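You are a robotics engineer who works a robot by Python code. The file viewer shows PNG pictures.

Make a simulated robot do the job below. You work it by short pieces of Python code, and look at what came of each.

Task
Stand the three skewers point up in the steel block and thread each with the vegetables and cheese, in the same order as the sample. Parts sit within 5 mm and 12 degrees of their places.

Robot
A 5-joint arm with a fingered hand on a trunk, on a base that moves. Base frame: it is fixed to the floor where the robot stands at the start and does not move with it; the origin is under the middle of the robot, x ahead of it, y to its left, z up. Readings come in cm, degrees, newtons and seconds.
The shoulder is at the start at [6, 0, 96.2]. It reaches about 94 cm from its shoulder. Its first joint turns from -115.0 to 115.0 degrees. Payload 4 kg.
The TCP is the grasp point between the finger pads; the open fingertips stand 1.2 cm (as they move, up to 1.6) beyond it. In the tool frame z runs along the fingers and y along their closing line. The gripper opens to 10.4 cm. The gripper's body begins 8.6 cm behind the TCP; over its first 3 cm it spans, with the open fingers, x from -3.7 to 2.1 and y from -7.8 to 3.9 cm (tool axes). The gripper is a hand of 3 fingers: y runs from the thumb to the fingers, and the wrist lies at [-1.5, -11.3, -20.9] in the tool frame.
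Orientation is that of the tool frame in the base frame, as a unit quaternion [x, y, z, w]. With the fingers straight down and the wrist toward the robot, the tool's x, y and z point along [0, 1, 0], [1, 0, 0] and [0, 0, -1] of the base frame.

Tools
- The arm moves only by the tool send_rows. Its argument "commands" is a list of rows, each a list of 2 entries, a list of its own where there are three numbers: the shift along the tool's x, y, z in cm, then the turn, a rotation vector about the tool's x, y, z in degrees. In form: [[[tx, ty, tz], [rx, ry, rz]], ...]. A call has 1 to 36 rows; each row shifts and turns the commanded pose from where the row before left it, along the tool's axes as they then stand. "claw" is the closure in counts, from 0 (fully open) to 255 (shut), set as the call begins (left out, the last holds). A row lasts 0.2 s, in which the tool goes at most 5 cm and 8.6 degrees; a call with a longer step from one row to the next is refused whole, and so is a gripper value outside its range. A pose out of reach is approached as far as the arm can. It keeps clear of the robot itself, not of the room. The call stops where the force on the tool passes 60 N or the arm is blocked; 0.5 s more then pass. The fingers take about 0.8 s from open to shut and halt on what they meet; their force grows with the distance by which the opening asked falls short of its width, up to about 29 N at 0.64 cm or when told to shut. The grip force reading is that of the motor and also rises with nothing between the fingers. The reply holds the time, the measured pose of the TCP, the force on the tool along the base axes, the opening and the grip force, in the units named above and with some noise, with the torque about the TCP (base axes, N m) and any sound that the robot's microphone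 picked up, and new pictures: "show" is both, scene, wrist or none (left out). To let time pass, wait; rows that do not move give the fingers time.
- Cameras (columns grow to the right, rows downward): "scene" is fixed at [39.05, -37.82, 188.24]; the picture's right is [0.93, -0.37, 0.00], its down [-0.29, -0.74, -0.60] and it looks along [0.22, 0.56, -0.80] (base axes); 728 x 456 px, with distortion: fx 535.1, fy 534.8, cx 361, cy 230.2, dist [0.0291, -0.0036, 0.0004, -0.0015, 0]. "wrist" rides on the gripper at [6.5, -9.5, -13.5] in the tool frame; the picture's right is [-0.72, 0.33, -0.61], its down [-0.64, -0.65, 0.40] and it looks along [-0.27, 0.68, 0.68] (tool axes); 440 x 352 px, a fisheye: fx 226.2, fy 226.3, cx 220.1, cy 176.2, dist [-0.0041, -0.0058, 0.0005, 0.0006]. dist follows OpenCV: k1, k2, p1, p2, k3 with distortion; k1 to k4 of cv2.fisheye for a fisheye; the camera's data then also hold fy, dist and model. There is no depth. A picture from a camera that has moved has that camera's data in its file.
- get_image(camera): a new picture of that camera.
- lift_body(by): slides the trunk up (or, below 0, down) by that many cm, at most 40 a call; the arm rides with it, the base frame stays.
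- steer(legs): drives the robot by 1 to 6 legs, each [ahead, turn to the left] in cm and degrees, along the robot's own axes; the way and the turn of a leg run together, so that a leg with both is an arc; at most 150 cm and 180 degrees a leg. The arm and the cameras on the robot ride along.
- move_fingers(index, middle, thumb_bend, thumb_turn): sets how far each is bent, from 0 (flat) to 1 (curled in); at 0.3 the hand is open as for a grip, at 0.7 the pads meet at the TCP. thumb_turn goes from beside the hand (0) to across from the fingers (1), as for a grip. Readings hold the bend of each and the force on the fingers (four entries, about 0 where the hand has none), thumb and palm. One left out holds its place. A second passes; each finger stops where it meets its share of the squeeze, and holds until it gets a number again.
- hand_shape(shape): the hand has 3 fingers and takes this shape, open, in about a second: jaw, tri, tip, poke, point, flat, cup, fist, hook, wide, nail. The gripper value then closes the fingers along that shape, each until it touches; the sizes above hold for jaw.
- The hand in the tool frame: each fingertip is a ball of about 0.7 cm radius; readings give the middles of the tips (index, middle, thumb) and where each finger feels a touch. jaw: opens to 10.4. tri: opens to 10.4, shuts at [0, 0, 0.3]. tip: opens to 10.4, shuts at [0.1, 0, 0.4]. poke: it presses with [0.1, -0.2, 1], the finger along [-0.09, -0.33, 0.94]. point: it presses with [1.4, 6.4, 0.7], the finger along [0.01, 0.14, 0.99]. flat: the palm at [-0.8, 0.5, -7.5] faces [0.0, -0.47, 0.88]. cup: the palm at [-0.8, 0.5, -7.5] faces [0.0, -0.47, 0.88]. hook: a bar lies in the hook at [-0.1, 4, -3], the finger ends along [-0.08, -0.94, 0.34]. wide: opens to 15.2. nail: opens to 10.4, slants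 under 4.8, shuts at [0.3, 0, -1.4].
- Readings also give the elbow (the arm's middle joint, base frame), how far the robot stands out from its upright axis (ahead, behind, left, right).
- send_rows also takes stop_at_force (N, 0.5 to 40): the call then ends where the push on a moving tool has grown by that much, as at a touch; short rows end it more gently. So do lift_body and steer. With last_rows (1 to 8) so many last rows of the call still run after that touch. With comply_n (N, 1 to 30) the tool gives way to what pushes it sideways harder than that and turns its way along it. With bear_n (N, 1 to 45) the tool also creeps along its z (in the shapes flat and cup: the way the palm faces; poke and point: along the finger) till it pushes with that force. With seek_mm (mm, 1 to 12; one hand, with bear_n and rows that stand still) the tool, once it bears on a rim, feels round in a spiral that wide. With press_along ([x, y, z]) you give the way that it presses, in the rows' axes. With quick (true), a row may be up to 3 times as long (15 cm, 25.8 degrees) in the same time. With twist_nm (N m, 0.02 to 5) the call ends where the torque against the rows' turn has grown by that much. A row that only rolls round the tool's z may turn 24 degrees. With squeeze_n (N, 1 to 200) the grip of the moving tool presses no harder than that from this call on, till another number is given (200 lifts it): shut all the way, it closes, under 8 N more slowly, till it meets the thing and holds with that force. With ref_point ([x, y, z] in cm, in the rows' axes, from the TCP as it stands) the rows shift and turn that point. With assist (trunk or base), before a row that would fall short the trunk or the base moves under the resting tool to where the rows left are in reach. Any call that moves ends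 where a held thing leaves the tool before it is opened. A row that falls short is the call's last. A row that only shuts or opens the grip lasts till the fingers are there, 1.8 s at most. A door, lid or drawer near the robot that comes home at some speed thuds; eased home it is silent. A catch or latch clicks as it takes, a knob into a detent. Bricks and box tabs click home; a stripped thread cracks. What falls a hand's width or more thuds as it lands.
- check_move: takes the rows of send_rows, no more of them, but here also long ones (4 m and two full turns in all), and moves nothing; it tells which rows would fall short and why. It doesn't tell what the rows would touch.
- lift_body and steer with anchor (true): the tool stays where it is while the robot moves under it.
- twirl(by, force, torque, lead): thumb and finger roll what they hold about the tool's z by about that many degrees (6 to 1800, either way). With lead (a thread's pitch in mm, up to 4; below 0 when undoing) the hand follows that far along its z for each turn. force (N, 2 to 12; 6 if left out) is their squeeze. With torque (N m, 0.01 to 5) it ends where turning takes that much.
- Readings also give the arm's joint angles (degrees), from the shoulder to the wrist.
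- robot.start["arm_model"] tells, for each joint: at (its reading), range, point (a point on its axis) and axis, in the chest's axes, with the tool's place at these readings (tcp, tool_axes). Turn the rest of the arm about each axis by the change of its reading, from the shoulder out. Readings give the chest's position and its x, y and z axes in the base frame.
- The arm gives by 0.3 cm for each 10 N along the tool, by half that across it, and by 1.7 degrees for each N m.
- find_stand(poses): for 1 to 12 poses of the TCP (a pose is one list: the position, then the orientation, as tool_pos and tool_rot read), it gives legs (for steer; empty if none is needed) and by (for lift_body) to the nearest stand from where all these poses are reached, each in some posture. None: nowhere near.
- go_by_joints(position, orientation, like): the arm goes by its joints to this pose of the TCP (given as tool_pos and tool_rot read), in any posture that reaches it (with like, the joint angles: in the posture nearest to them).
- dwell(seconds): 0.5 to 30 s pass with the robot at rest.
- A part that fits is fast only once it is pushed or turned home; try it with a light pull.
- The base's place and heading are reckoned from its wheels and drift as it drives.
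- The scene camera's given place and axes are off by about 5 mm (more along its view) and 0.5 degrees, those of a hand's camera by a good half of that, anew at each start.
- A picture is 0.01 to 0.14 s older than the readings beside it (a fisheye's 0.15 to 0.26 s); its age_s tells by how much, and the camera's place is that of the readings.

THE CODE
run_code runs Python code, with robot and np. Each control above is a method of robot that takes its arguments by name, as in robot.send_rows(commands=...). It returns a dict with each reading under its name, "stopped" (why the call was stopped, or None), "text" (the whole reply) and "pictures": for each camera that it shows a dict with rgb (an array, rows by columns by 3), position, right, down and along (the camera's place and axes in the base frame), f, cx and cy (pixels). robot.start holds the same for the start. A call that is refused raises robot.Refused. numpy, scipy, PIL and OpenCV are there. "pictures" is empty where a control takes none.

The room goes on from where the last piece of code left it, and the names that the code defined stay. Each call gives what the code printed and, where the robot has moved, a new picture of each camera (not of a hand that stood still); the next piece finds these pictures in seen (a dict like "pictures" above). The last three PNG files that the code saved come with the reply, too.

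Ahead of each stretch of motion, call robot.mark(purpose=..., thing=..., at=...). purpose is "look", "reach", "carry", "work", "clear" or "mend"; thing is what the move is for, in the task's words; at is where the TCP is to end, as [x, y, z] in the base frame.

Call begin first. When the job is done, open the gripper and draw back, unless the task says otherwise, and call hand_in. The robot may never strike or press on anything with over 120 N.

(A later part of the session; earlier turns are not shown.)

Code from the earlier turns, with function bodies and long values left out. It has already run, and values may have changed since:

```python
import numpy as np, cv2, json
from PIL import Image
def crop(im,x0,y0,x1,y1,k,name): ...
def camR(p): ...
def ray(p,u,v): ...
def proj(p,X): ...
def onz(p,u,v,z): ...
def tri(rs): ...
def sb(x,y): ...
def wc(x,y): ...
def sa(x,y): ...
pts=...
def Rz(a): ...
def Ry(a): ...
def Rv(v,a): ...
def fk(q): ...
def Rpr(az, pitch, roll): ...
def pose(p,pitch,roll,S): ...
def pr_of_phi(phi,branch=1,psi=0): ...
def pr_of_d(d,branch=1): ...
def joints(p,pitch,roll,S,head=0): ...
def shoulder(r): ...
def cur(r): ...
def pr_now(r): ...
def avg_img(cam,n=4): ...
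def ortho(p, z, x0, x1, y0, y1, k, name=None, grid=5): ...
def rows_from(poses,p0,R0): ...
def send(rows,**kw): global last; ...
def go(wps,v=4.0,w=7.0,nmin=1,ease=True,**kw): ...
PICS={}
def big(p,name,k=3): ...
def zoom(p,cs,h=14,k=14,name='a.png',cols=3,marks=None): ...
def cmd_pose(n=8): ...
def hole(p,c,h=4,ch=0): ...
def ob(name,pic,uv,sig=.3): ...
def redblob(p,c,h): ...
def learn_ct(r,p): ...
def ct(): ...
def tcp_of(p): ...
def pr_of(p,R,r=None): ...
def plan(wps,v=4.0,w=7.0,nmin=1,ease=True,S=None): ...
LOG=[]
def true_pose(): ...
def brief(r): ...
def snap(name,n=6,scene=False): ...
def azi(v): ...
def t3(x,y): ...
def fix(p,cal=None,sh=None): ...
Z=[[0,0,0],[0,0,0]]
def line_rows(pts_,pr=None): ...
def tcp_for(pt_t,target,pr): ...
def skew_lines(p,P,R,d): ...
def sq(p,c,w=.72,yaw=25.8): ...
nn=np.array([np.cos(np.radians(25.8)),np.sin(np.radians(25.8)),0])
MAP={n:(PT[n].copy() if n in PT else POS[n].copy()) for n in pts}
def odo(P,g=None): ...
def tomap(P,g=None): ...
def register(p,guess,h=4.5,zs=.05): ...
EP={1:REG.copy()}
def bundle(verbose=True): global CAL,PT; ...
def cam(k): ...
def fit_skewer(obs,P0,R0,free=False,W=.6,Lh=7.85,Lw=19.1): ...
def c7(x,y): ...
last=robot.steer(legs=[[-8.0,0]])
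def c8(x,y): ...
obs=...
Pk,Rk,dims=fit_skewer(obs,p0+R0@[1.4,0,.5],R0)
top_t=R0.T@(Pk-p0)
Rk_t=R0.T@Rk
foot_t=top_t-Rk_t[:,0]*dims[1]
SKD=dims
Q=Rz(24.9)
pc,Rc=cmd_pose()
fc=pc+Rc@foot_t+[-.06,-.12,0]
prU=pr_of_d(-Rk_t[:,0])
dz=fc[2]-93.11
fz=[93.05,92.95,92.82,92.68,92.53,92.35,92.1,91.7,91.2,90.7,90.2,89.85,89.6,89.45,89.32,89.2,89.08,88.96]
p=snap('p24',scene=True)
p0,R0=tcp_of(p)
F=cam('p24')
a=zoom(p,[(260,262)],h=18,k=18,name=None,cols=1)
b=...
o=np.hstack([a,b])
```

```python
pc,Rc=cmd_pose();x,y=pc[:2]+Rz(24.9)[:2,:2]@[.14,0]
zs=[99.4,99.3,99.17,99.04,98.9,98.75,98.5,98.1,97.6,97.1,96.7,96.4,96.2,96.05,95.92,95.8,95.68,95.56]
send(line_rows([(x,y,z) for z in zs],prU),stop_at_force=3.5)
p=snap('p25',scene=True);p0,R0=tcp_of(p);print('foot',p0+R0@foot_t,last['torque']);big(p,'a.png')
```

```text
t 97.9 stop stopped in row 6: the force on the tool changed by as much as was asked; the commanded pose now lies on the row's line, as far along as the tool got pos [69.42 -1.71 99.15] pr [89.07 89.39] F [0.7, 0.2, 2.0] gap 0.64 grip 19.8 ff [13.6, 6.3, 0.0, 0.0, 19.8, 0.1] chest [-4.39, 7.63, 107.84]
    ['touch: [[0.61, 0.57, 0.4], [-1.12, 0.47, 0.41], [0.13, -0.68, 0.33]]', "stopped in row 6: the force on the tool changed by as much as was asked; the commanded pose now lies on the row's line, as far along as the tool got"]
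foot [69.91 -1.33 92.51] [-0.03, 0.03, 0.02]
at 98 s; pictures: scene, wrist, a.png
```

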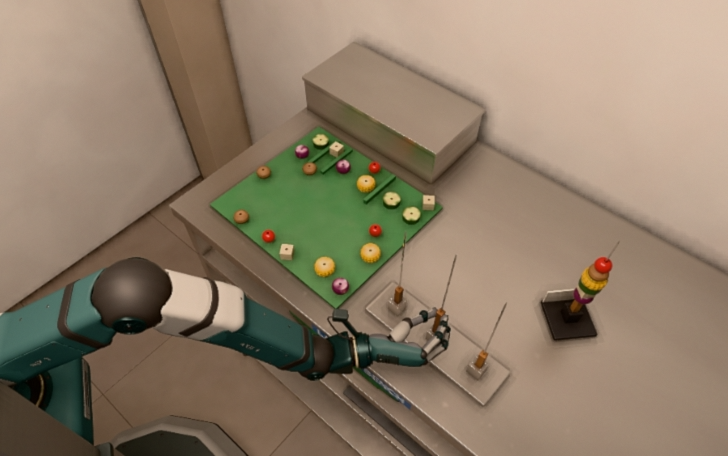

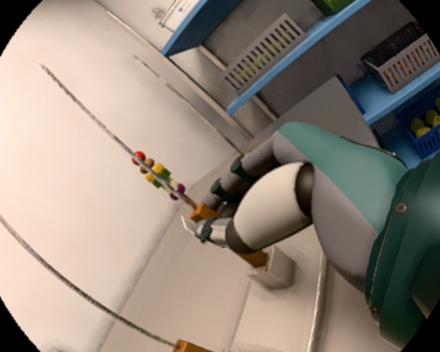

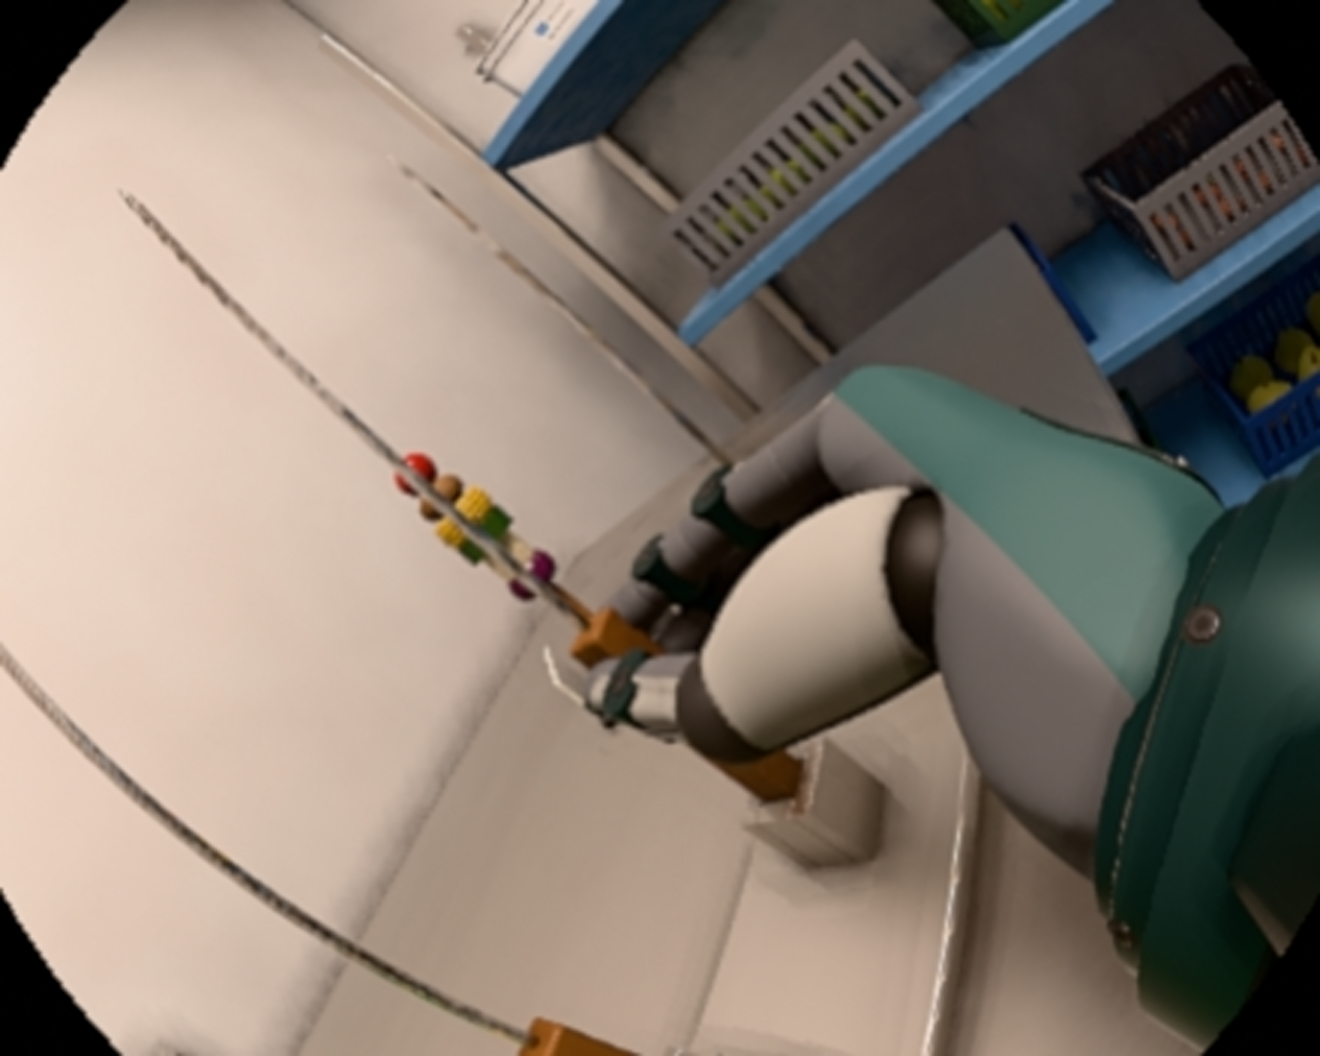

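```python
o=np.hstack([zoom(PICS[k],[(260,262)],h=16,k=18,name=None,cols=1) for k in ('p23','p24','p25')]);Image.fromarray((255*(o/255.)**.7).astype(np.uint8)).save('a.png')
o=np.hstack([zoom(PICS[k],[(436,333)],h=12,k=24,name=None,cols=1) for k in ('S','p24_s','p25_s')]);Image.fromarray((255*(o/255.)**.7).astype(np.uint8)).save('b.png')
print(cmd_pose()[0],last['tool_pos'],p0,[(r['joint angles'],r['torque'],r['ft_force']) for r,_,_ in LOG[-3:]])
```

```text
[69.48 -1.84 99.22] [69.53, -1.83, 99.26] [69.42 -1.71 99.15] [([101.4, 51.8, 0.0, 94.9, 0.0, -56.4, 90.6], [-0.01, 0.0, -0.01], [1.1, -1.1, 1.1]), ([101.4, 53.0, 0.0, 94.6, 0.0, -58.6, 89.4], [-0.02, -0.04, 0.0], [-0.4, -0.2, 1.1]), ([101.3, 53.2, 0.0, 94.4, 0.0, -58.7, 89.4], [-0.03, 0.03, 0.02], [0.7, 0.2, 2.0])]
at 98 s; pictures: scene, wrist, a.png, b.png
```

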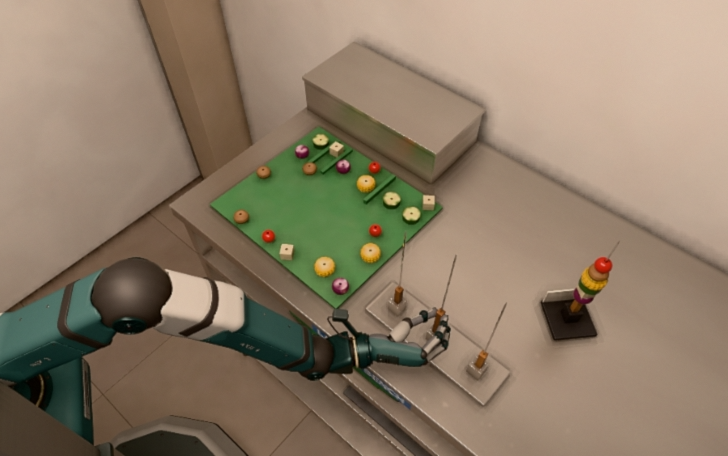

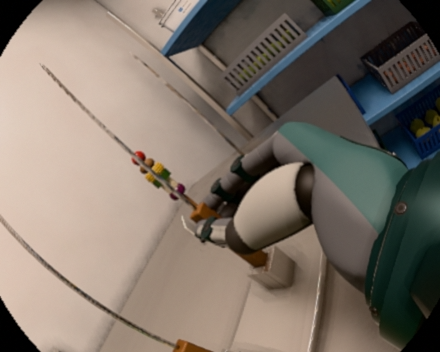

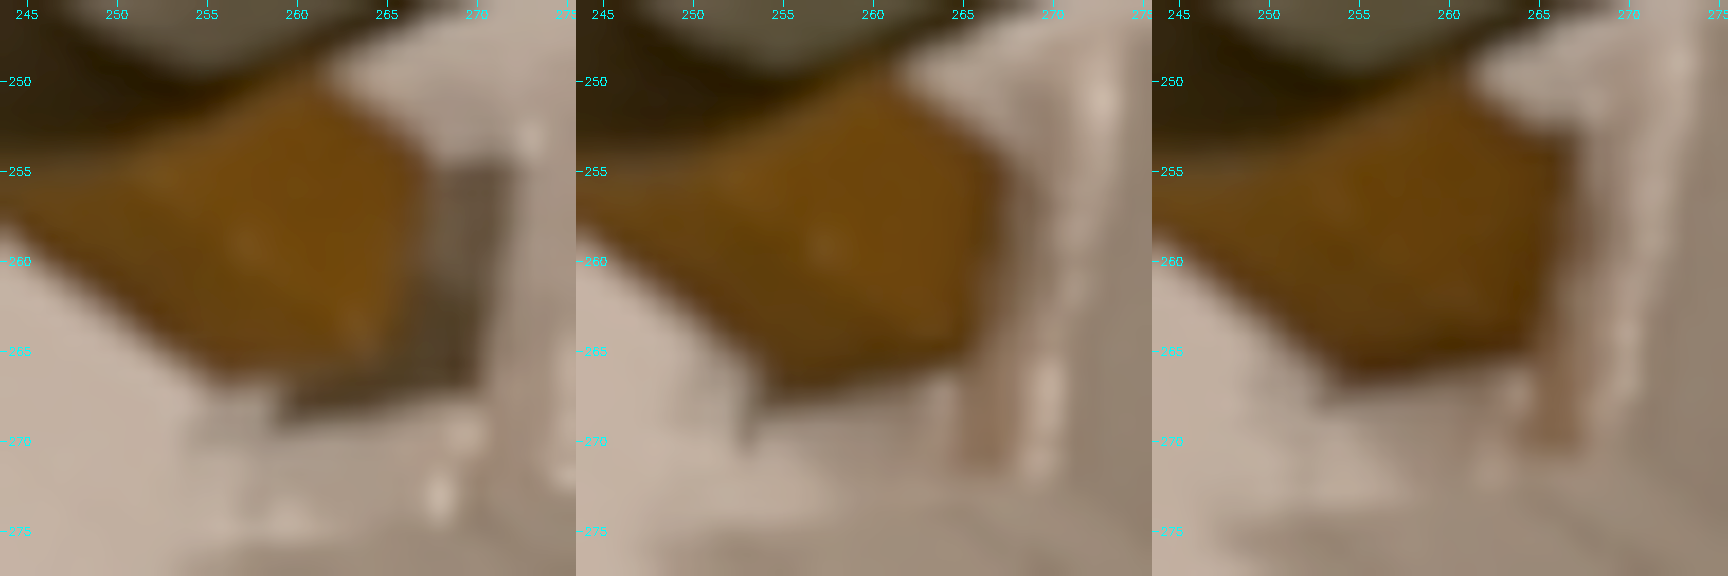

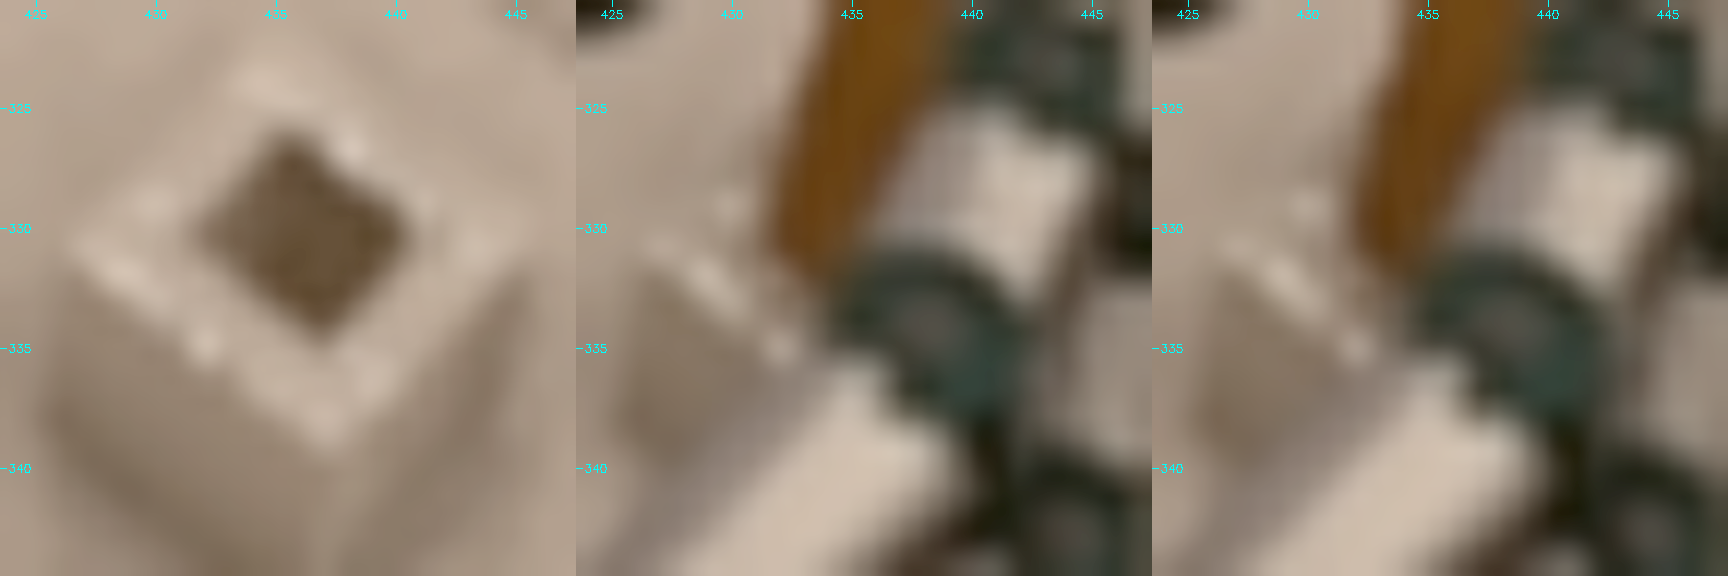

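```python
pc,Rc=cmd_pose();dn=(Rc.T@[0,0,-1.]).round(4).tolist()
send([Z]*3,bear_n=5,seek_mm=2,press_along=dn)
p=snap('p26',scene=True);p0,R0=tcp_of(p);print('foot',p0+R0@foot_t,last['torque'],cmd_pose()[0]);big(p,'a.png')
```

```text
t 104.1 stop stopped in row 3: it sank and bears again, or is held from two sides; the commanded pose is now the measured one pos [69.55 -1.84 95.85] pr [89.21 89.47] F [-0.1, 0.3, 1.1] gap 0.63 grip 19.6 ff [12.9, 6.6, 0.1, 0.0, 19.4, 0.0] chest [-4.4, 7.64, 107.83]
    ['mean force: [0.09, -0.1, 1.16]', 'touch: [[0.56, 0.57, 0.42], [-1.02, 0.49, 0.38], [0.03, -0.76, 0.31]]', 'the tool went since the first touch: [0.12, -0.09, -3.38]', 'stopped in row 3: it sank and bears again, or is held from two sides; the commanded pose is now the measured one']
foot [70.02 -1.44 89.21] [-0.01, 0.02, -0.01] [69.64 -1.94 95.74]
at 104 s; pictures: scene, wrist, a.png
```

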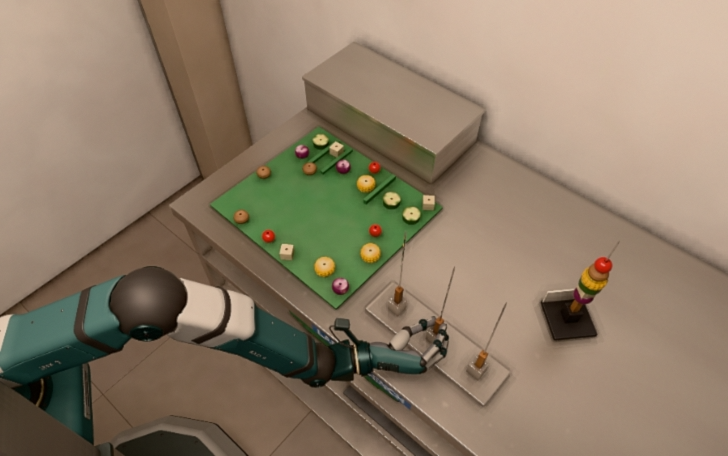

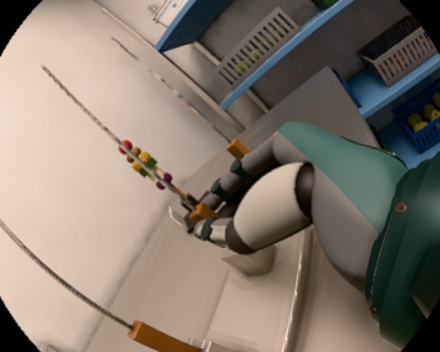

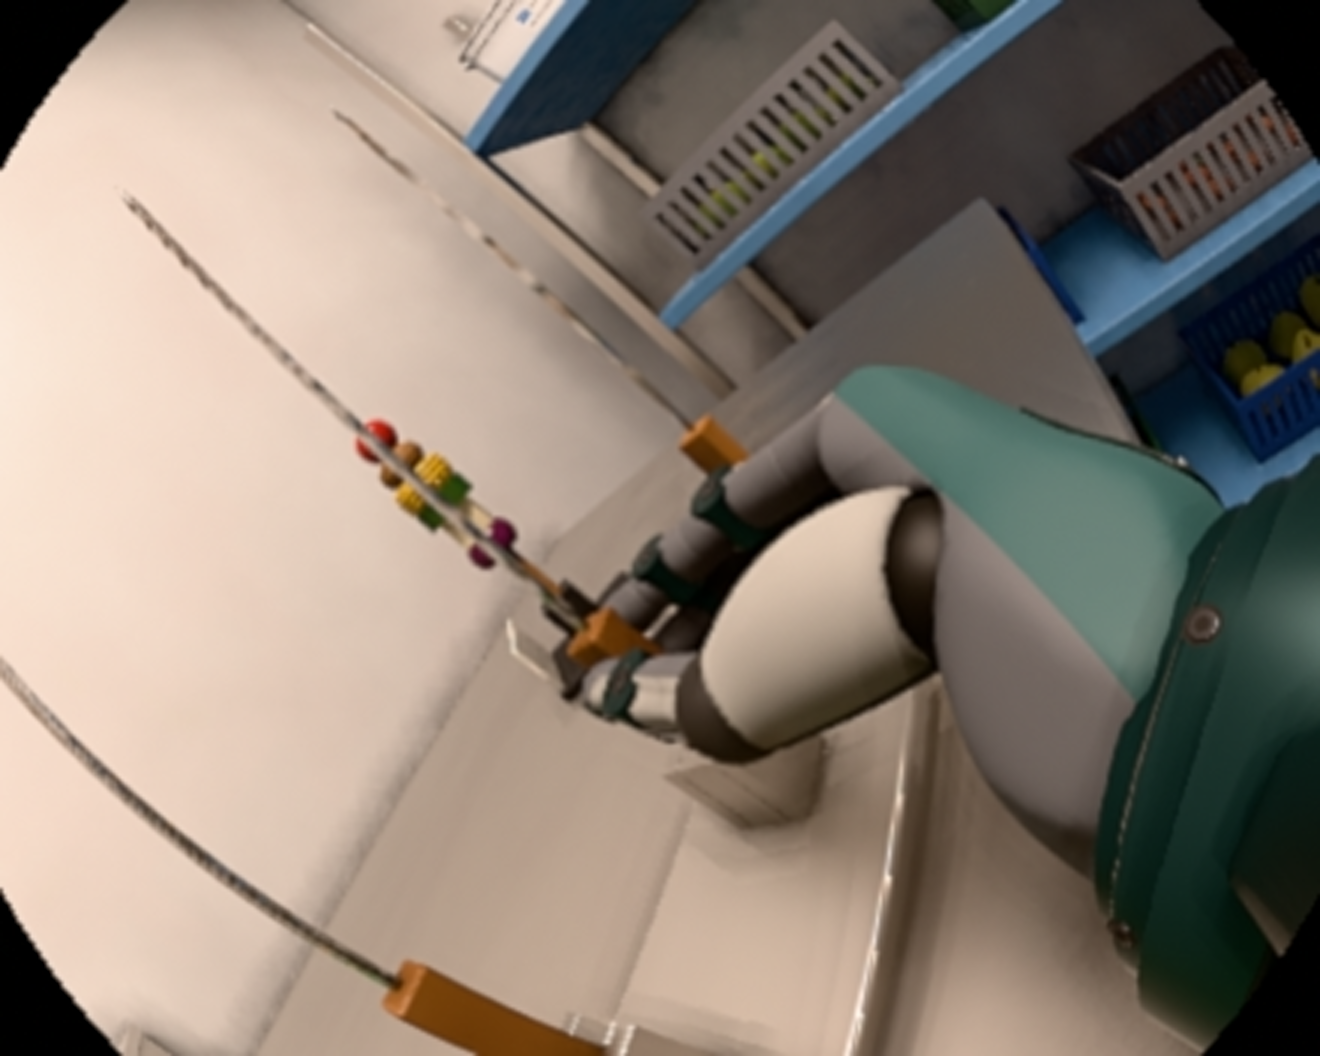

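```python
robot.mark(purpose='clear',thing='third skewer',at=[62,-3,99])
send([Z],claw=175)
p=snap('p27',scene=True)
def camm(k):
    F=fix(PICS[k]);e=PICS[k].get('epoch',0)
    if e:
        F['position']=tomap(F['position'],EP[e])
        for a in ('right','down','along'): F[a]=Rz(-EP[e][3])@F[a]
    return F
def o_(k,n,z,h=2.5,kk=80): return ortho(camm(k),z,MAP[n][0]-h,MAP[n][0]+h,MAP[n][1]-h,MAP[n][1]+h,kk,grid=1)[:400,:400]
Image.fromarray(np.vstack([np.hstack([o_('p20','che1',91.45),o_('p2','che2',91.45),o_('p11','che3',91.45)]),np.hstack([o_('S','che1',91.45),o_('S','che2',91.45),o_('p12','che3',91.45)])])).save('a.png')
ortho(camm('p20'),90.0,56,84,32,66,38,'b.png',grid=2)
ortho(camm('p3b'),90.0,56,84,32,66,38,'c.png',grid=2)
```

```text
t 105.2 stop None pos [69.58 -1.84 95.78] pr [89.28 89.48] F [0.2, 0.0, 0.0] gap 3.11 grip 0.2 ff [0.0, 0.0, 0.0, 0.0, 0.0, 0.0] chest [-4.37, 7.63, 107.84]
    ['mean force: [0.1, 0.0, 0.57]']
at 105 s; pictures: scene, wrist, a.png, b.png, c.png
```

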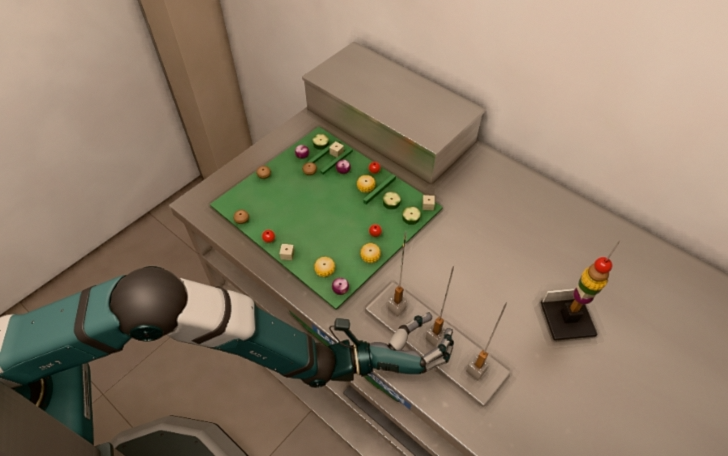

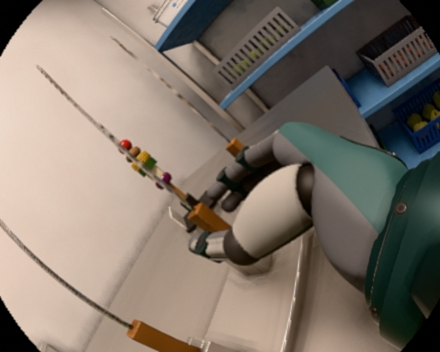

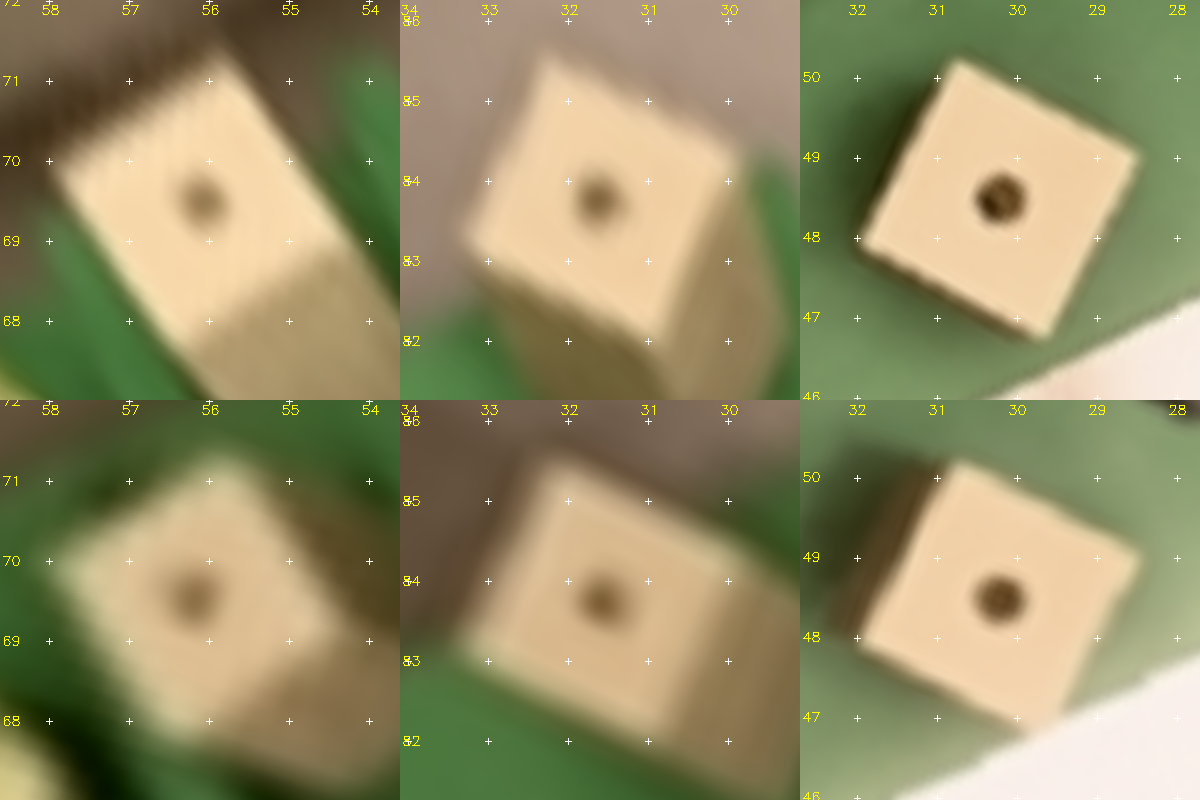

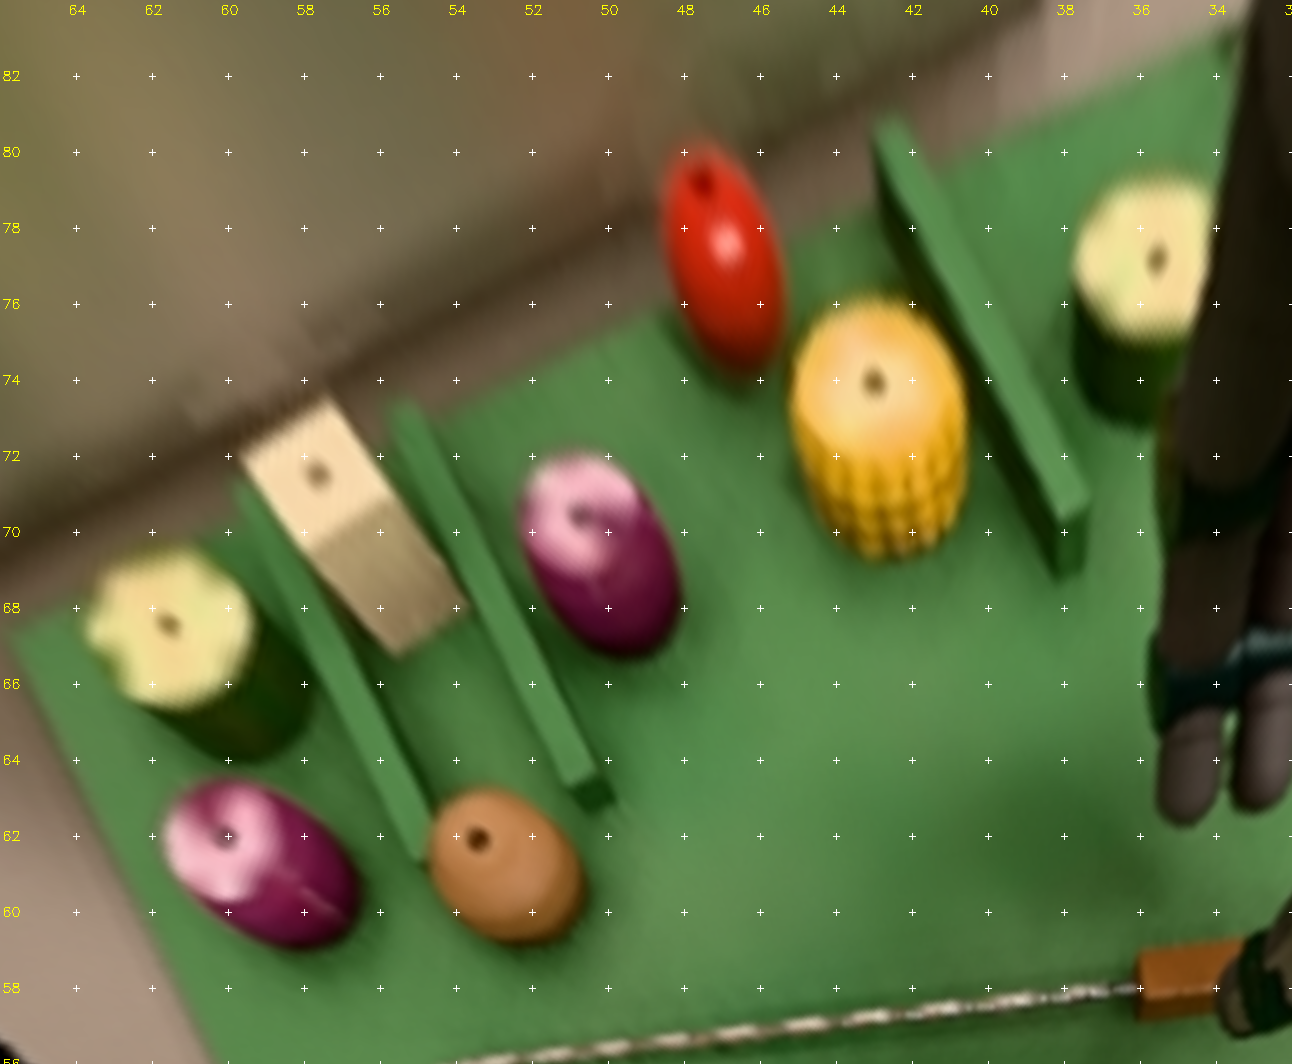

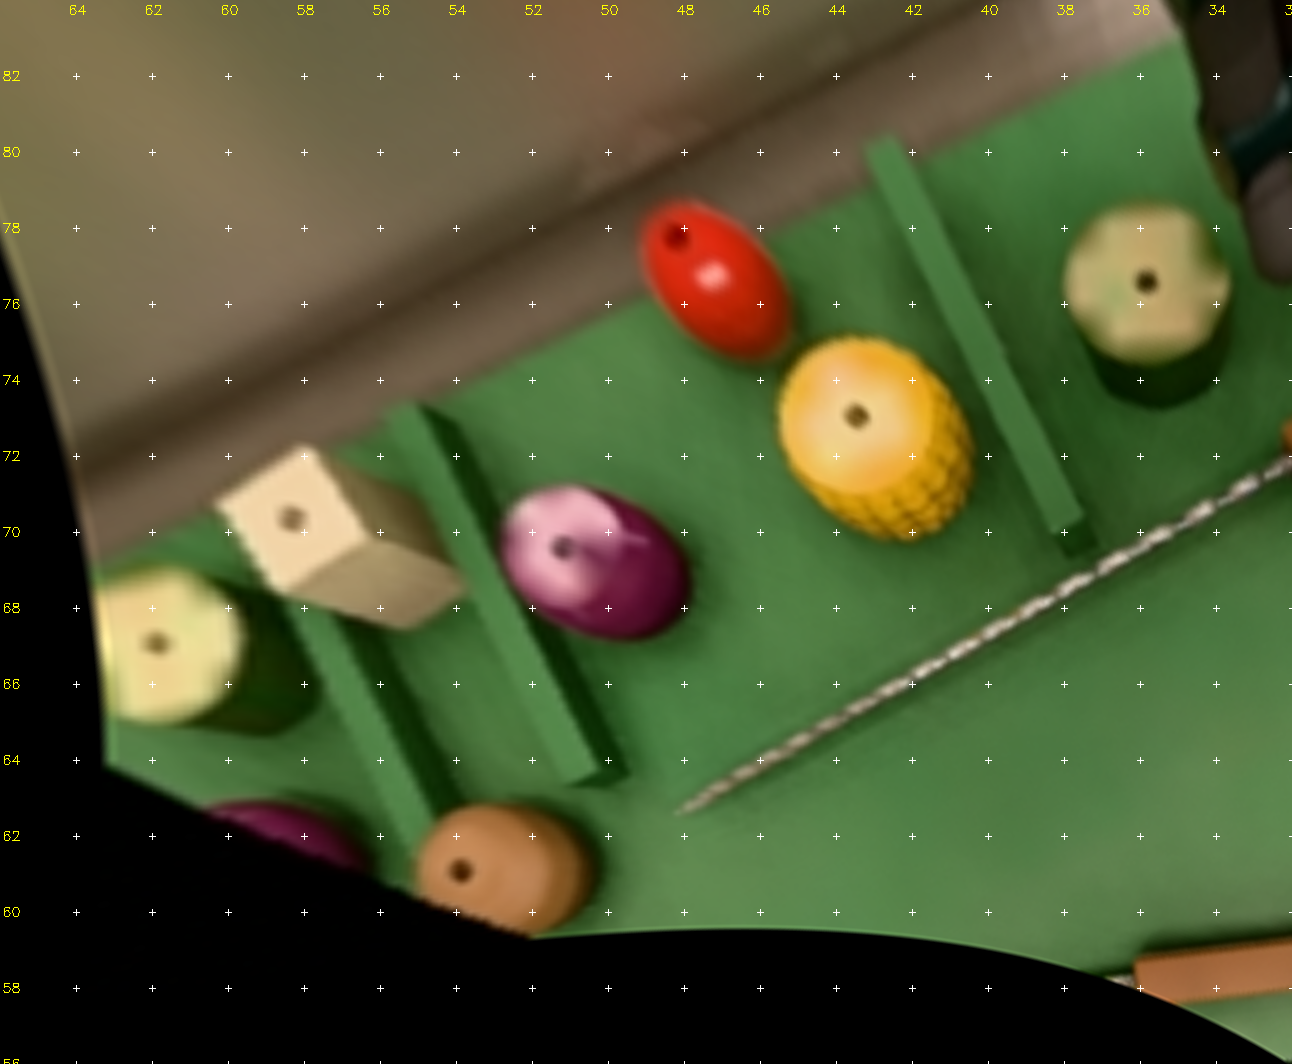

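```python
S=shoulder(last);PHI=-32;prT=pr_of_phi(PHI);print(prT)
o3=odo(MAP['oni3']);print(o3)
rows,ks=plan([((65,-3.8,97),90,89),((58,-2,100),102,76),((55,8,101),122,56),((o3[0]-.5,o3[1],99),*prT)],v=4,w=7.5)
print(len(rows),robot.check_move(commands=rows)['text'])
SKW={k:odo(MAP[k])[:2] for k in ('s1','s2','s3')}
HAND=np.array([[0,2.5,.4],[0,-2.5,.4],[.6,5,-3],[-1.5,5,-3],[0,4,-8],[1,-5,-5],[0,-6,-10],[6.5,-9.5,-13.5]])
for k in ks:
    p_,R,_=pose(k[:3],k[3],k[4],S);Wd=p_+HAND@R.T;print(k,{n:np.linalg.norm(Wd[:,:2]-c,axis=1).min().round(1).item() for n,c in SKW.items()})
robot.mark(purpose='reach',thing='onion',at=[float(o3[0]),float(o3[1]),90.2])
send(rows)
last=robot.hand_shape(shape='tip');brief(last);print(last['text'])
p=snap('p28',scene=True);big(p,'a.png');crop(PICS['p28_s']['rgb'],240,190,420,340,6,'b.png')
```

```text
(np.float64(132.62974318312206), np.float64(46.07476911822724))
[56.79 16.6  91.13]
13 every row is in reach
fingertips at the last pose, as now bent (base frame): [[58.6, 15.8, 99.0], [57.7, 14.7, 98.1], [54.3, 18.2, 98.7]]
[67.9  -2.92 96.15 89.32 89.42] {'s1': 8.2, 's2': 2.8, 's3': 7.3}
[64.51 -3.79 97.17 90.23 88.81] {'s1': 9.1, 's2': 6.0, 's3': 9.6}
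[61.26 -3.32 98.53 94.16 84.58] {'s1': 9.8, 's2': 8.6, 's3': 12.7}
[59.05 -2.61 99.55 98.82 79.43] {'s1': 10.6, 's2': 10.3, 's3': 15.0}
[ 57.63  -1.62 100.13 103.51  74.42] {'s1': 11.1, 's2': 11.4, 's3': 16.7}
[ 56.6    0.08 100.48 108.13  69.7 ] {'s1': 11.2, 's2': 12.1, 's3': 18.3}
[ 55.81   2.28 100.74 112.55  65.25] {'s1': 11.3, 's2': 12.8, 's3': 19.5}
[ 55.27   4.74 100.92 116.81  61.04] {'s1': 10.1, 's2': 13.8, 's3': 20.6}
[ 55.01   7.31 101.   120.92  57.04] {'s1': 9.3, 's2': 13.9, 's3': 21.8}
[ 55.1   10.   100.81 124.9   53.24] {'s1': 8.8, 's2': 14.4, 's3': 23.2}
[ 55.51  13.01 100.09 128.66  49.71] {'s1': 7.6, 's2': 15.5, 's3': 24.7}
[ 56.01  15.43  99.36 131.38  47.21] {'s1': 7.6, 's2': 16.5, 's3': 26.1}
[ 56.29  16.6   99.   132.63  46.07] {'s1': 8.0, 's2': 17.1, 's3': 26.8}
t 108.3 stop None pos [56.28 16.52 98.93] pr [132.69  45.85] F [-0.4, 1.2, -0.4] gap 3.13 grip 0.1 ff [0.0, 0.0, 0.1, 0.0, 0.1, 0.0] chest [-4.39, 7.63, 107.84]
t 109.2 stop None pos [56.4  16.59 99.02] pr [132.66  45.96] F [0.0, -0.1, -0.3] gap 10.24 grip 0.0 ff [0.1, 0.1, 0.0, 0.1, 0.1, 0.0] chest [-4.38, 7.64, 107.84]
t: 109.2
tool_pos: [56.31, 16.57, 98.95]
tool_rot: [0.855, 0.44, 0.245, -0.125]
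ft_force: [0.0, -0.1, -0.3]
torque: [-0.01, 0.0, 0.01]
finger_gap: 10.24
finger_force: 0.0
shape: tip
bend: [0.31, 0.91, 0.3, 0.98]
finger forces: [0.1, 0.1, 0.0, 0.1, 0.1, 0.0]
fingertips: [[-0.02, 5.74, 0.3], [-0.92, -0.39, -4.39], [0.01, -5.82, 0.16]]
joint angles: [87.4, 21.7, 0.0, 112.7, 0.0, -1.8, 45.9]
elbow: [11.91, 13.63, 138.08]
trunk travel left (down, up): [-59.2, 39.8]
robot x, y, heading: [-4.31, 7.55, 86.8]
stands out: [28.6, 28.6, 32.6, 66.3]
chest position: [-4.38, 7.64, 107.84]
chest axes: [[0.0566, 0.9984, 0.0], [-0.9984, 0.0566, 0.0001], [0.0001, 0.0, 1.0]]
at 109 s; pictures: scene, wrist, a.png, b.png
```

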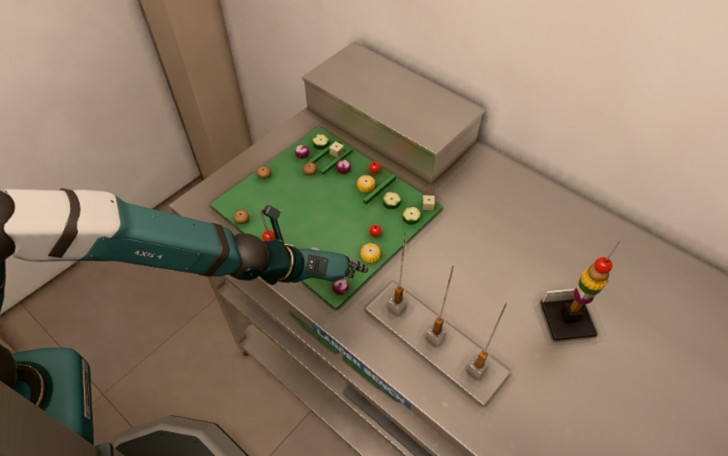

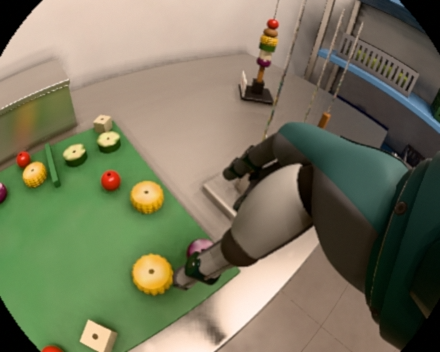

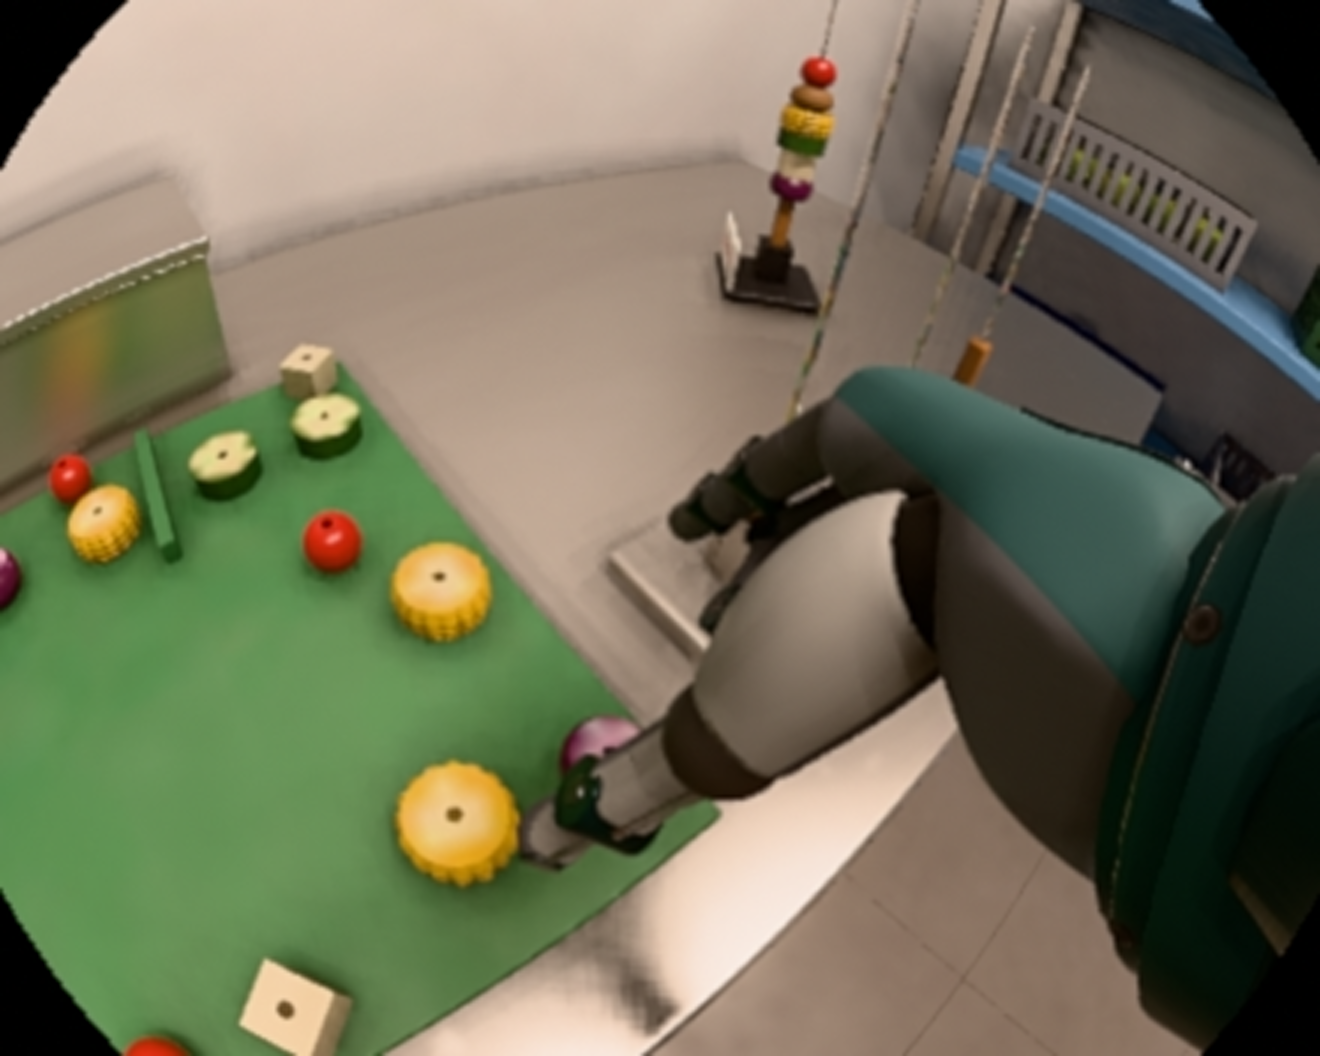

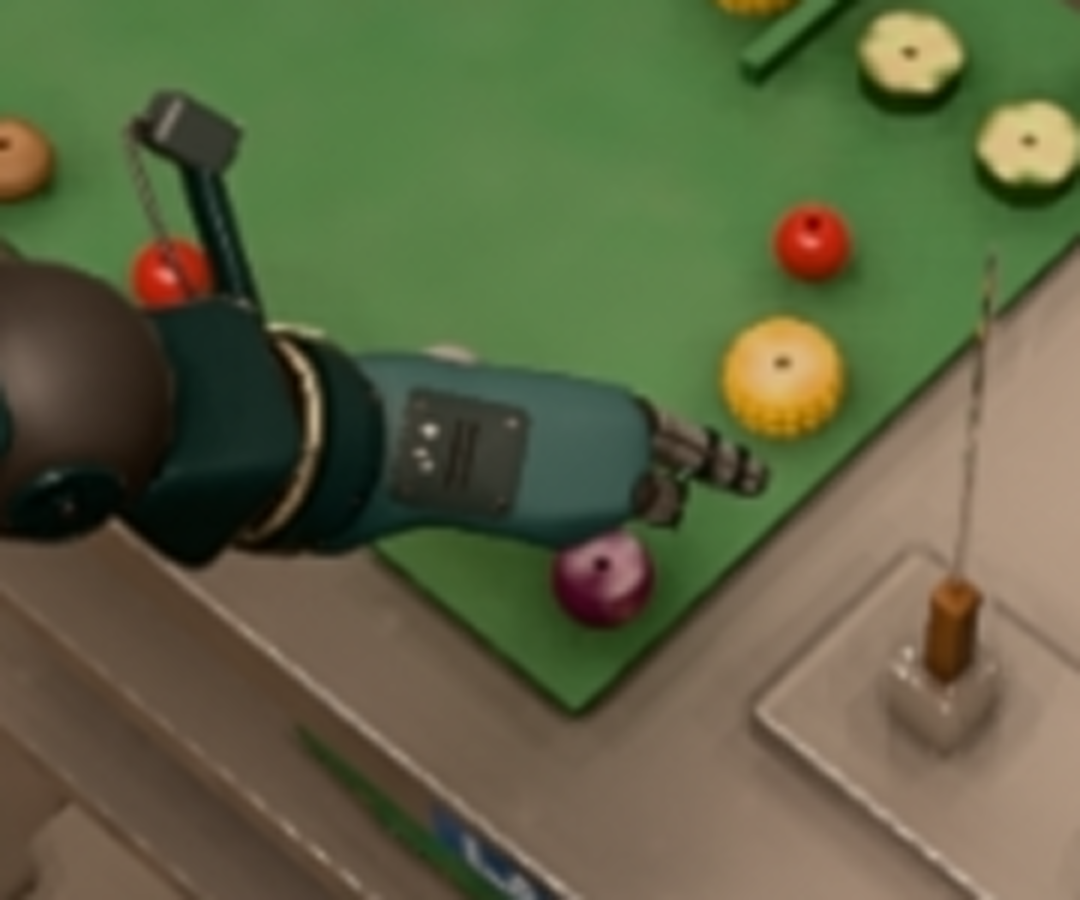

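```python
def autoreg(p,names,h=4,zs=.08,show=True):
    F=fix(p);g={}
    for n in names:
        uv=proj(F,odo(MAP[n]))
        if 8<uv[0]<432 and 8<uv[1]<344: g[n]=uv
    return register(p,g,h,zs)
REG=autoreg(PICS['p28'],['che2','zuc2','zuc3','cor1','cor2','cor3','che3'])
RAD=dict(zuc=2.07,che=1.3,cor=2.25,tom=1.5,oni=1.75,mus=1.75);BZ=89.0
RIBS=[((61.4,54.8),(71.4,59.7)),((63.5,50.7),(73.3,55.4)),((70.3,38.0),(80.3,42.8))]
LEFT=set(pts)
def hand_spheres(y0):
    K=[[(0,y0,.35,.75),(.1,y0+1.1,-1.1,.9),(.3,min(y0+1.9,6),-3.3,1.),(.6,3.5,-7.3,1.2)],[(0,-y0,.3,.75),(0,-y0-1.2,-1.5,.9),(.3,-min(y0+1.5,5.3),-4,1.1),(.5,-4,-7,1.6)],[(-.92,-.39,-4.39,.75),(-1,1.3,-3.2,.9),(-1.1,3.5,-3.5,1.),(-1.5,3.3,-7.5,1.2)]]
    return np.array([np.array(a)+(np.array(b)-a)*t for c in K for a,b in zip(c,c[1:]) for t in np.linspace(0,1,5)])
def clearance(n,S,phi,zg,extra=.5,left=None):
    pr=pr_of_phi(phi);c=np.r_[MAP[n][:2],zg];p,R,az=pose(c,*pr,S);H=hand_spheres(RAD[n[:3]]+.7+extra);W=c+(H[:,:3]-[0,0,.3])@R.T;out={}
    for m in (left or LEFT):
        if m==n: continue
        r=RAD[m[:3]]*(1.3 if m[:3]=='che' else 1)
        out[m]=(np.hypot(np.clip(np.linalg.norm(W[:,:2]-MAP[m][:2],axis=1)-r,0,None),np.clip(W[:,2]-MAP[m][2],0,None))-H[:,3]).min()
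    for i,(a,b) in enumerate(RIBS):
        a=np.array(a);d=np.array(b)-a;L=np.linalg.norm(d);d=d/L;q=W[:,:2]-a;u=q@d;v=q@[-d[1],d[0]]
        out['rib%d'%i]=(np.sqrt(np.clip(np.maximum(-u,u-L),0,None)**2+np.clip(abs(v)-.4,0,None)**2+np.clip(W[:,2]-90,0,None)**2)-H[:,3]).min()
    out['box']=(np.hypot(np.clip(94-W@nn,0,None),np.clip(W[:,2]-98.8,0,None))-H[:,3]).min()
    k=sorted(out,key=out.get)[:2];D=joints(c,*pr,S)[1]
    return 'yaz %.0f reach %.1f '%(azi(R[:,1]),D)+' '.join('%s %.2f'%(m,out[m]) for m in k)
Sm=tomap(shoulder(last));print(Sm)
for n in ('oni3','che3','zuc2','zuc3','cor3','cor2','mus3','mus1','tom3','tom2'): print(n,clearance(n,Sm,PHI,90.05))
for St in ((18,-6,108),(22,-10,108),(25,-14,108)):
    print(St)
    for n in ('oni1','oni2','che1','che2','zuc1','zuc3','cor1','cor2','mus1','mus2','tom1','tom2'): print('  ',n,clearance(n,np.array(St,float),PHI,90.05))
```

```text
reg [ 0.84 -1.25  0.06 -1.47] {'che2': [-0.1, 0.0], 'zuc2': [0.0, -0.0], 'zuc3': [0.0, 0.0], 'cor1': [-0.1, -0.1], 'cor2': [-0.1, 0.3], 'cor3': [0.2, 0.2], 'che3': [-0.0, -0.6]}
[ -4.47  13.22 107.78]
oni3 yaz -34 reach 44.6 cor3 1.30 cor2 6.82
che3 yaz -21 reach 39.1 cor3 2.09 tom3 2.47
zuc2 yaz -22 reach 67.1 rib2 0.94 zuc3 0.97
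zuc3 yaz -26 reach 68.1 che2 1.50 zuc2 1.61
cor3 yaz -29 reach 43.8 oni3 0.55 che3 2.91
cor2 yaz -30 reach 54.3 cor3 2.89 tom2 4.55
mus3 yaz -5 reach 39.1 tom3 2.62 che3 7.55
mus1 yaz -0 reach 52.7 mus2 4.06 oni1 5.39
tom3 yaz -15 reach 38.6 che3 0.24 mus3 5.37
tom2 yaz -26 reach 58.4 cor2 1.27 zuc3 4.51
(18, -6, 108)
   oni1 yaz 19 reach 61.5 zuc1 -0.52 rib0 1.65
   oni2 yaz 10 reach 59.2 rib1 1.09 tom1 1.13
   che1 yaz 13 reach 64.2 rib1 0.28 rib0 0.66
   che2 yaz -8 reach 59.3 zuc3 -0.24 box 1.10
   zuc1 yaz 16 reach 66.2 oni1 -0.59 che1 0.41
   zuc3 yaz -7 reach 53.8 che2 0.47 tom2 2.56
   cor1 yaz 4 reach 56.5 rib2 0.53 tom1 1.44
   cor2 yaz -7 reach 39.4 cor3 2.81 tom2 3.26
   mus1 yaz 24 reach 53.0 mus2 4.29 oni1 4.36
   mus2 yaz 16 reach 56.3 rib1 0.72 rib0 1.17
   tom1 yaz 4 reach 62.0 cor1 -0.23 box 0.45
   tom2 yaz -4 reach 45.0 cor2 1.33 zuc3 3.41
(22, -10, 108)
   oni1 yaz 23 reach 62.8 zuc1 -0.53 rib0 1.67
   oni2 yaz 14 reach 59.7 tom1 1.08 rib1 1.31
   che1 yaz 17 reach 65.0 rib1 0.45 rib0 0.83
   che2 yaz -4 reach 58.0 zuc3 -0.29 box 0.83
   zuc1 yaz 20 reach 67.3 oni1 -0.51 che1 0.47
   zuc3 yaz -3 reach 52.6 che2 0.18 tom2 2.62
   cor1 yaz 8 reach 56.4 rib2 0.76 tom1 1.18
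   cor2 yaz -1 reach 38.4 tom2 2.92 cor3 2.94
   mus1 yaz 29 reach 54.9 mus2 4.25 oni1 4.26
   mus2 yaz 20 reach 57.4 rib0 0.94 rib1 0.95
   tom1 yaz 9 reach 61.9 cor1 -0.37 box 0.23
   tom2 yaz 1 reach 44.1 cor2 1.01 zuc3 3.20
(25, -14, 108)
   oni1 yaz 26 reach 65.0 zuc1 -0.54 rib0 1.69
   oni2 yaz 18 reach 61.1 tom1 1.09 rib1 1.49
   che1 yaz 20 reach 66.6 rib1 0.59 rib0 0.97
   che2 yaz -0 reach 57.9 zuc3 -0.34 box 0.59
   zuc1 yaz 23 reach 69.2 oni1 -0.38 che1 0.54
   zuc3 yaz 1 reach 52.7 che2 -0.10 tom2 2.71
   cor1 yaz 12 reach 57.4 tom1 0.96 rib2 0.96
   cor2 yaz 4 reach 38.7 tom2 2.60 cor3 3.12
   mus1 yaz 32 reach 57.6 oni1 4.22 mus2 4.25
   mus2 yaz 24 reach 59.3 rib0 0.76 rib1 1.15
   tom1 yaz 12 reach 62.9 cor1 -0.56 box 0.05
   tom2 yaz 6 reach 44.6 cor2 0.74 zuc3 3.04
at 109 s; pictures: none, as the robot has not moved
```

```python
for ph in (-30,-32,-38,-45):
    print(ph,[clearance(n,Sm,ph,90.1,.35) for n in ('oni1','zuc3')])
for St in ((18,-6,108),(22,-10,108)):
    L=set(pts)-{'oni1','che3','zuc3','cor3','mus3','tom3'};print(St)
    for n in ('oni2','che2','zuc2','cor1','mus2','tom2','oni3','che1','zuc1','cor2','mus1','tom1'):
        print('  ',n,clearance(n,np.array(St,float),PHI,90.1,.4,L));L.discard(n)
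```

```text
-30 ['yaz -1 reach 64.0 zuc1 0.22 rib0 0.84', 'yaz -25 reach 68.6 che2 1.45 zuc2 1.75']
-32 ['yaz -3 reach 63.5 zuc1 0.32 rib0 0.75', 'yaz -26 reach 68.1 che2 1.53 zuc2 1.67']
-38 ['yaz -7 reach 62.3 rib0 0.50 zuc1 0.59', 'yaz -30 reach 66.9 zuc2 1.46 che2 1.75']
-45 ['yaz -11 reach 60.9 rib0 0.26 mus2 0.69', 'yaz -34 reach 65.5 zuc2 1.27 che2 1.97']
(18, -6, 108)
   oni2 yaz 10 reach 59.2 rib1 1.12 tom1 1.15
   che2 yaz -8 reach 59.3 box 1.18 zuc2 3.23
   zuc2 yaz -2 reach 55.0 rib2 1.91 tom2 3.83
   cor1 yaz 4 reach 56.5 rib2 0.59 tom1 1.46
   mus2 yaz 16 reach 56.3 rib1 0.77 rib0 1.15
   tom2 yaz -4 reach 45.0 cor2 1.33 rib2 8.60
   oni3 yaz -8 reach 28.7 cor2 5.46 rib2 22.34
   che1 yaz 13 reach 64.2 rib1 0.33 rib0 0.68
   zuc1 yaz 16 reach 66.2 rib0 0.87 box 1.68
   cor2 yaz -7 reach 39.4 rib2 13.96 box 20.28
   mus1 yaz 24 reach 53.0 rib0 5.98 rib1 8.57
   tom1 yaz 4 reach 62.0 box 0.54 rib2 1.89
(22, -10, 108)
   oni2 yaz 14 reach 59.7 tom1 1.11 rib1 1.33
   che2 yaz -4 reach 58.0 box 0.92 zuc2 3.45
   zuc2 yaz 2 reach 54.3 rib2 2.14 tom2 3.60
   cor1 yaz 8 reach 56.4 rib2 0.82 tom1 1.21
   mus2 yaz 20 reach 57.4 rib0 0.94 rib1 0.99
   tom2 yaz 1 reach 44.1 cor2 1.02 rib2 8.37
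   oni3 yaz -1 reach 27.7 cor2 5.01 rib2 22.01
   che1 yaz 17 reach 65.0 rib1 0.49 rib0 0.85
   zuc1 yaz 20 reach 67.3 rib0 1.09 box 1.53
   cor2 yaz -1 reach 38.4 rib2 13.63 box 19.88
   mus1 yaz 29 reach 54.9 rib0 6.08 rib1 8.51
   tom1 yaz 9 reach 61.9 box 0.32 rib2 1.97
at 109 s; pictures: none, as the robot has not moved
```

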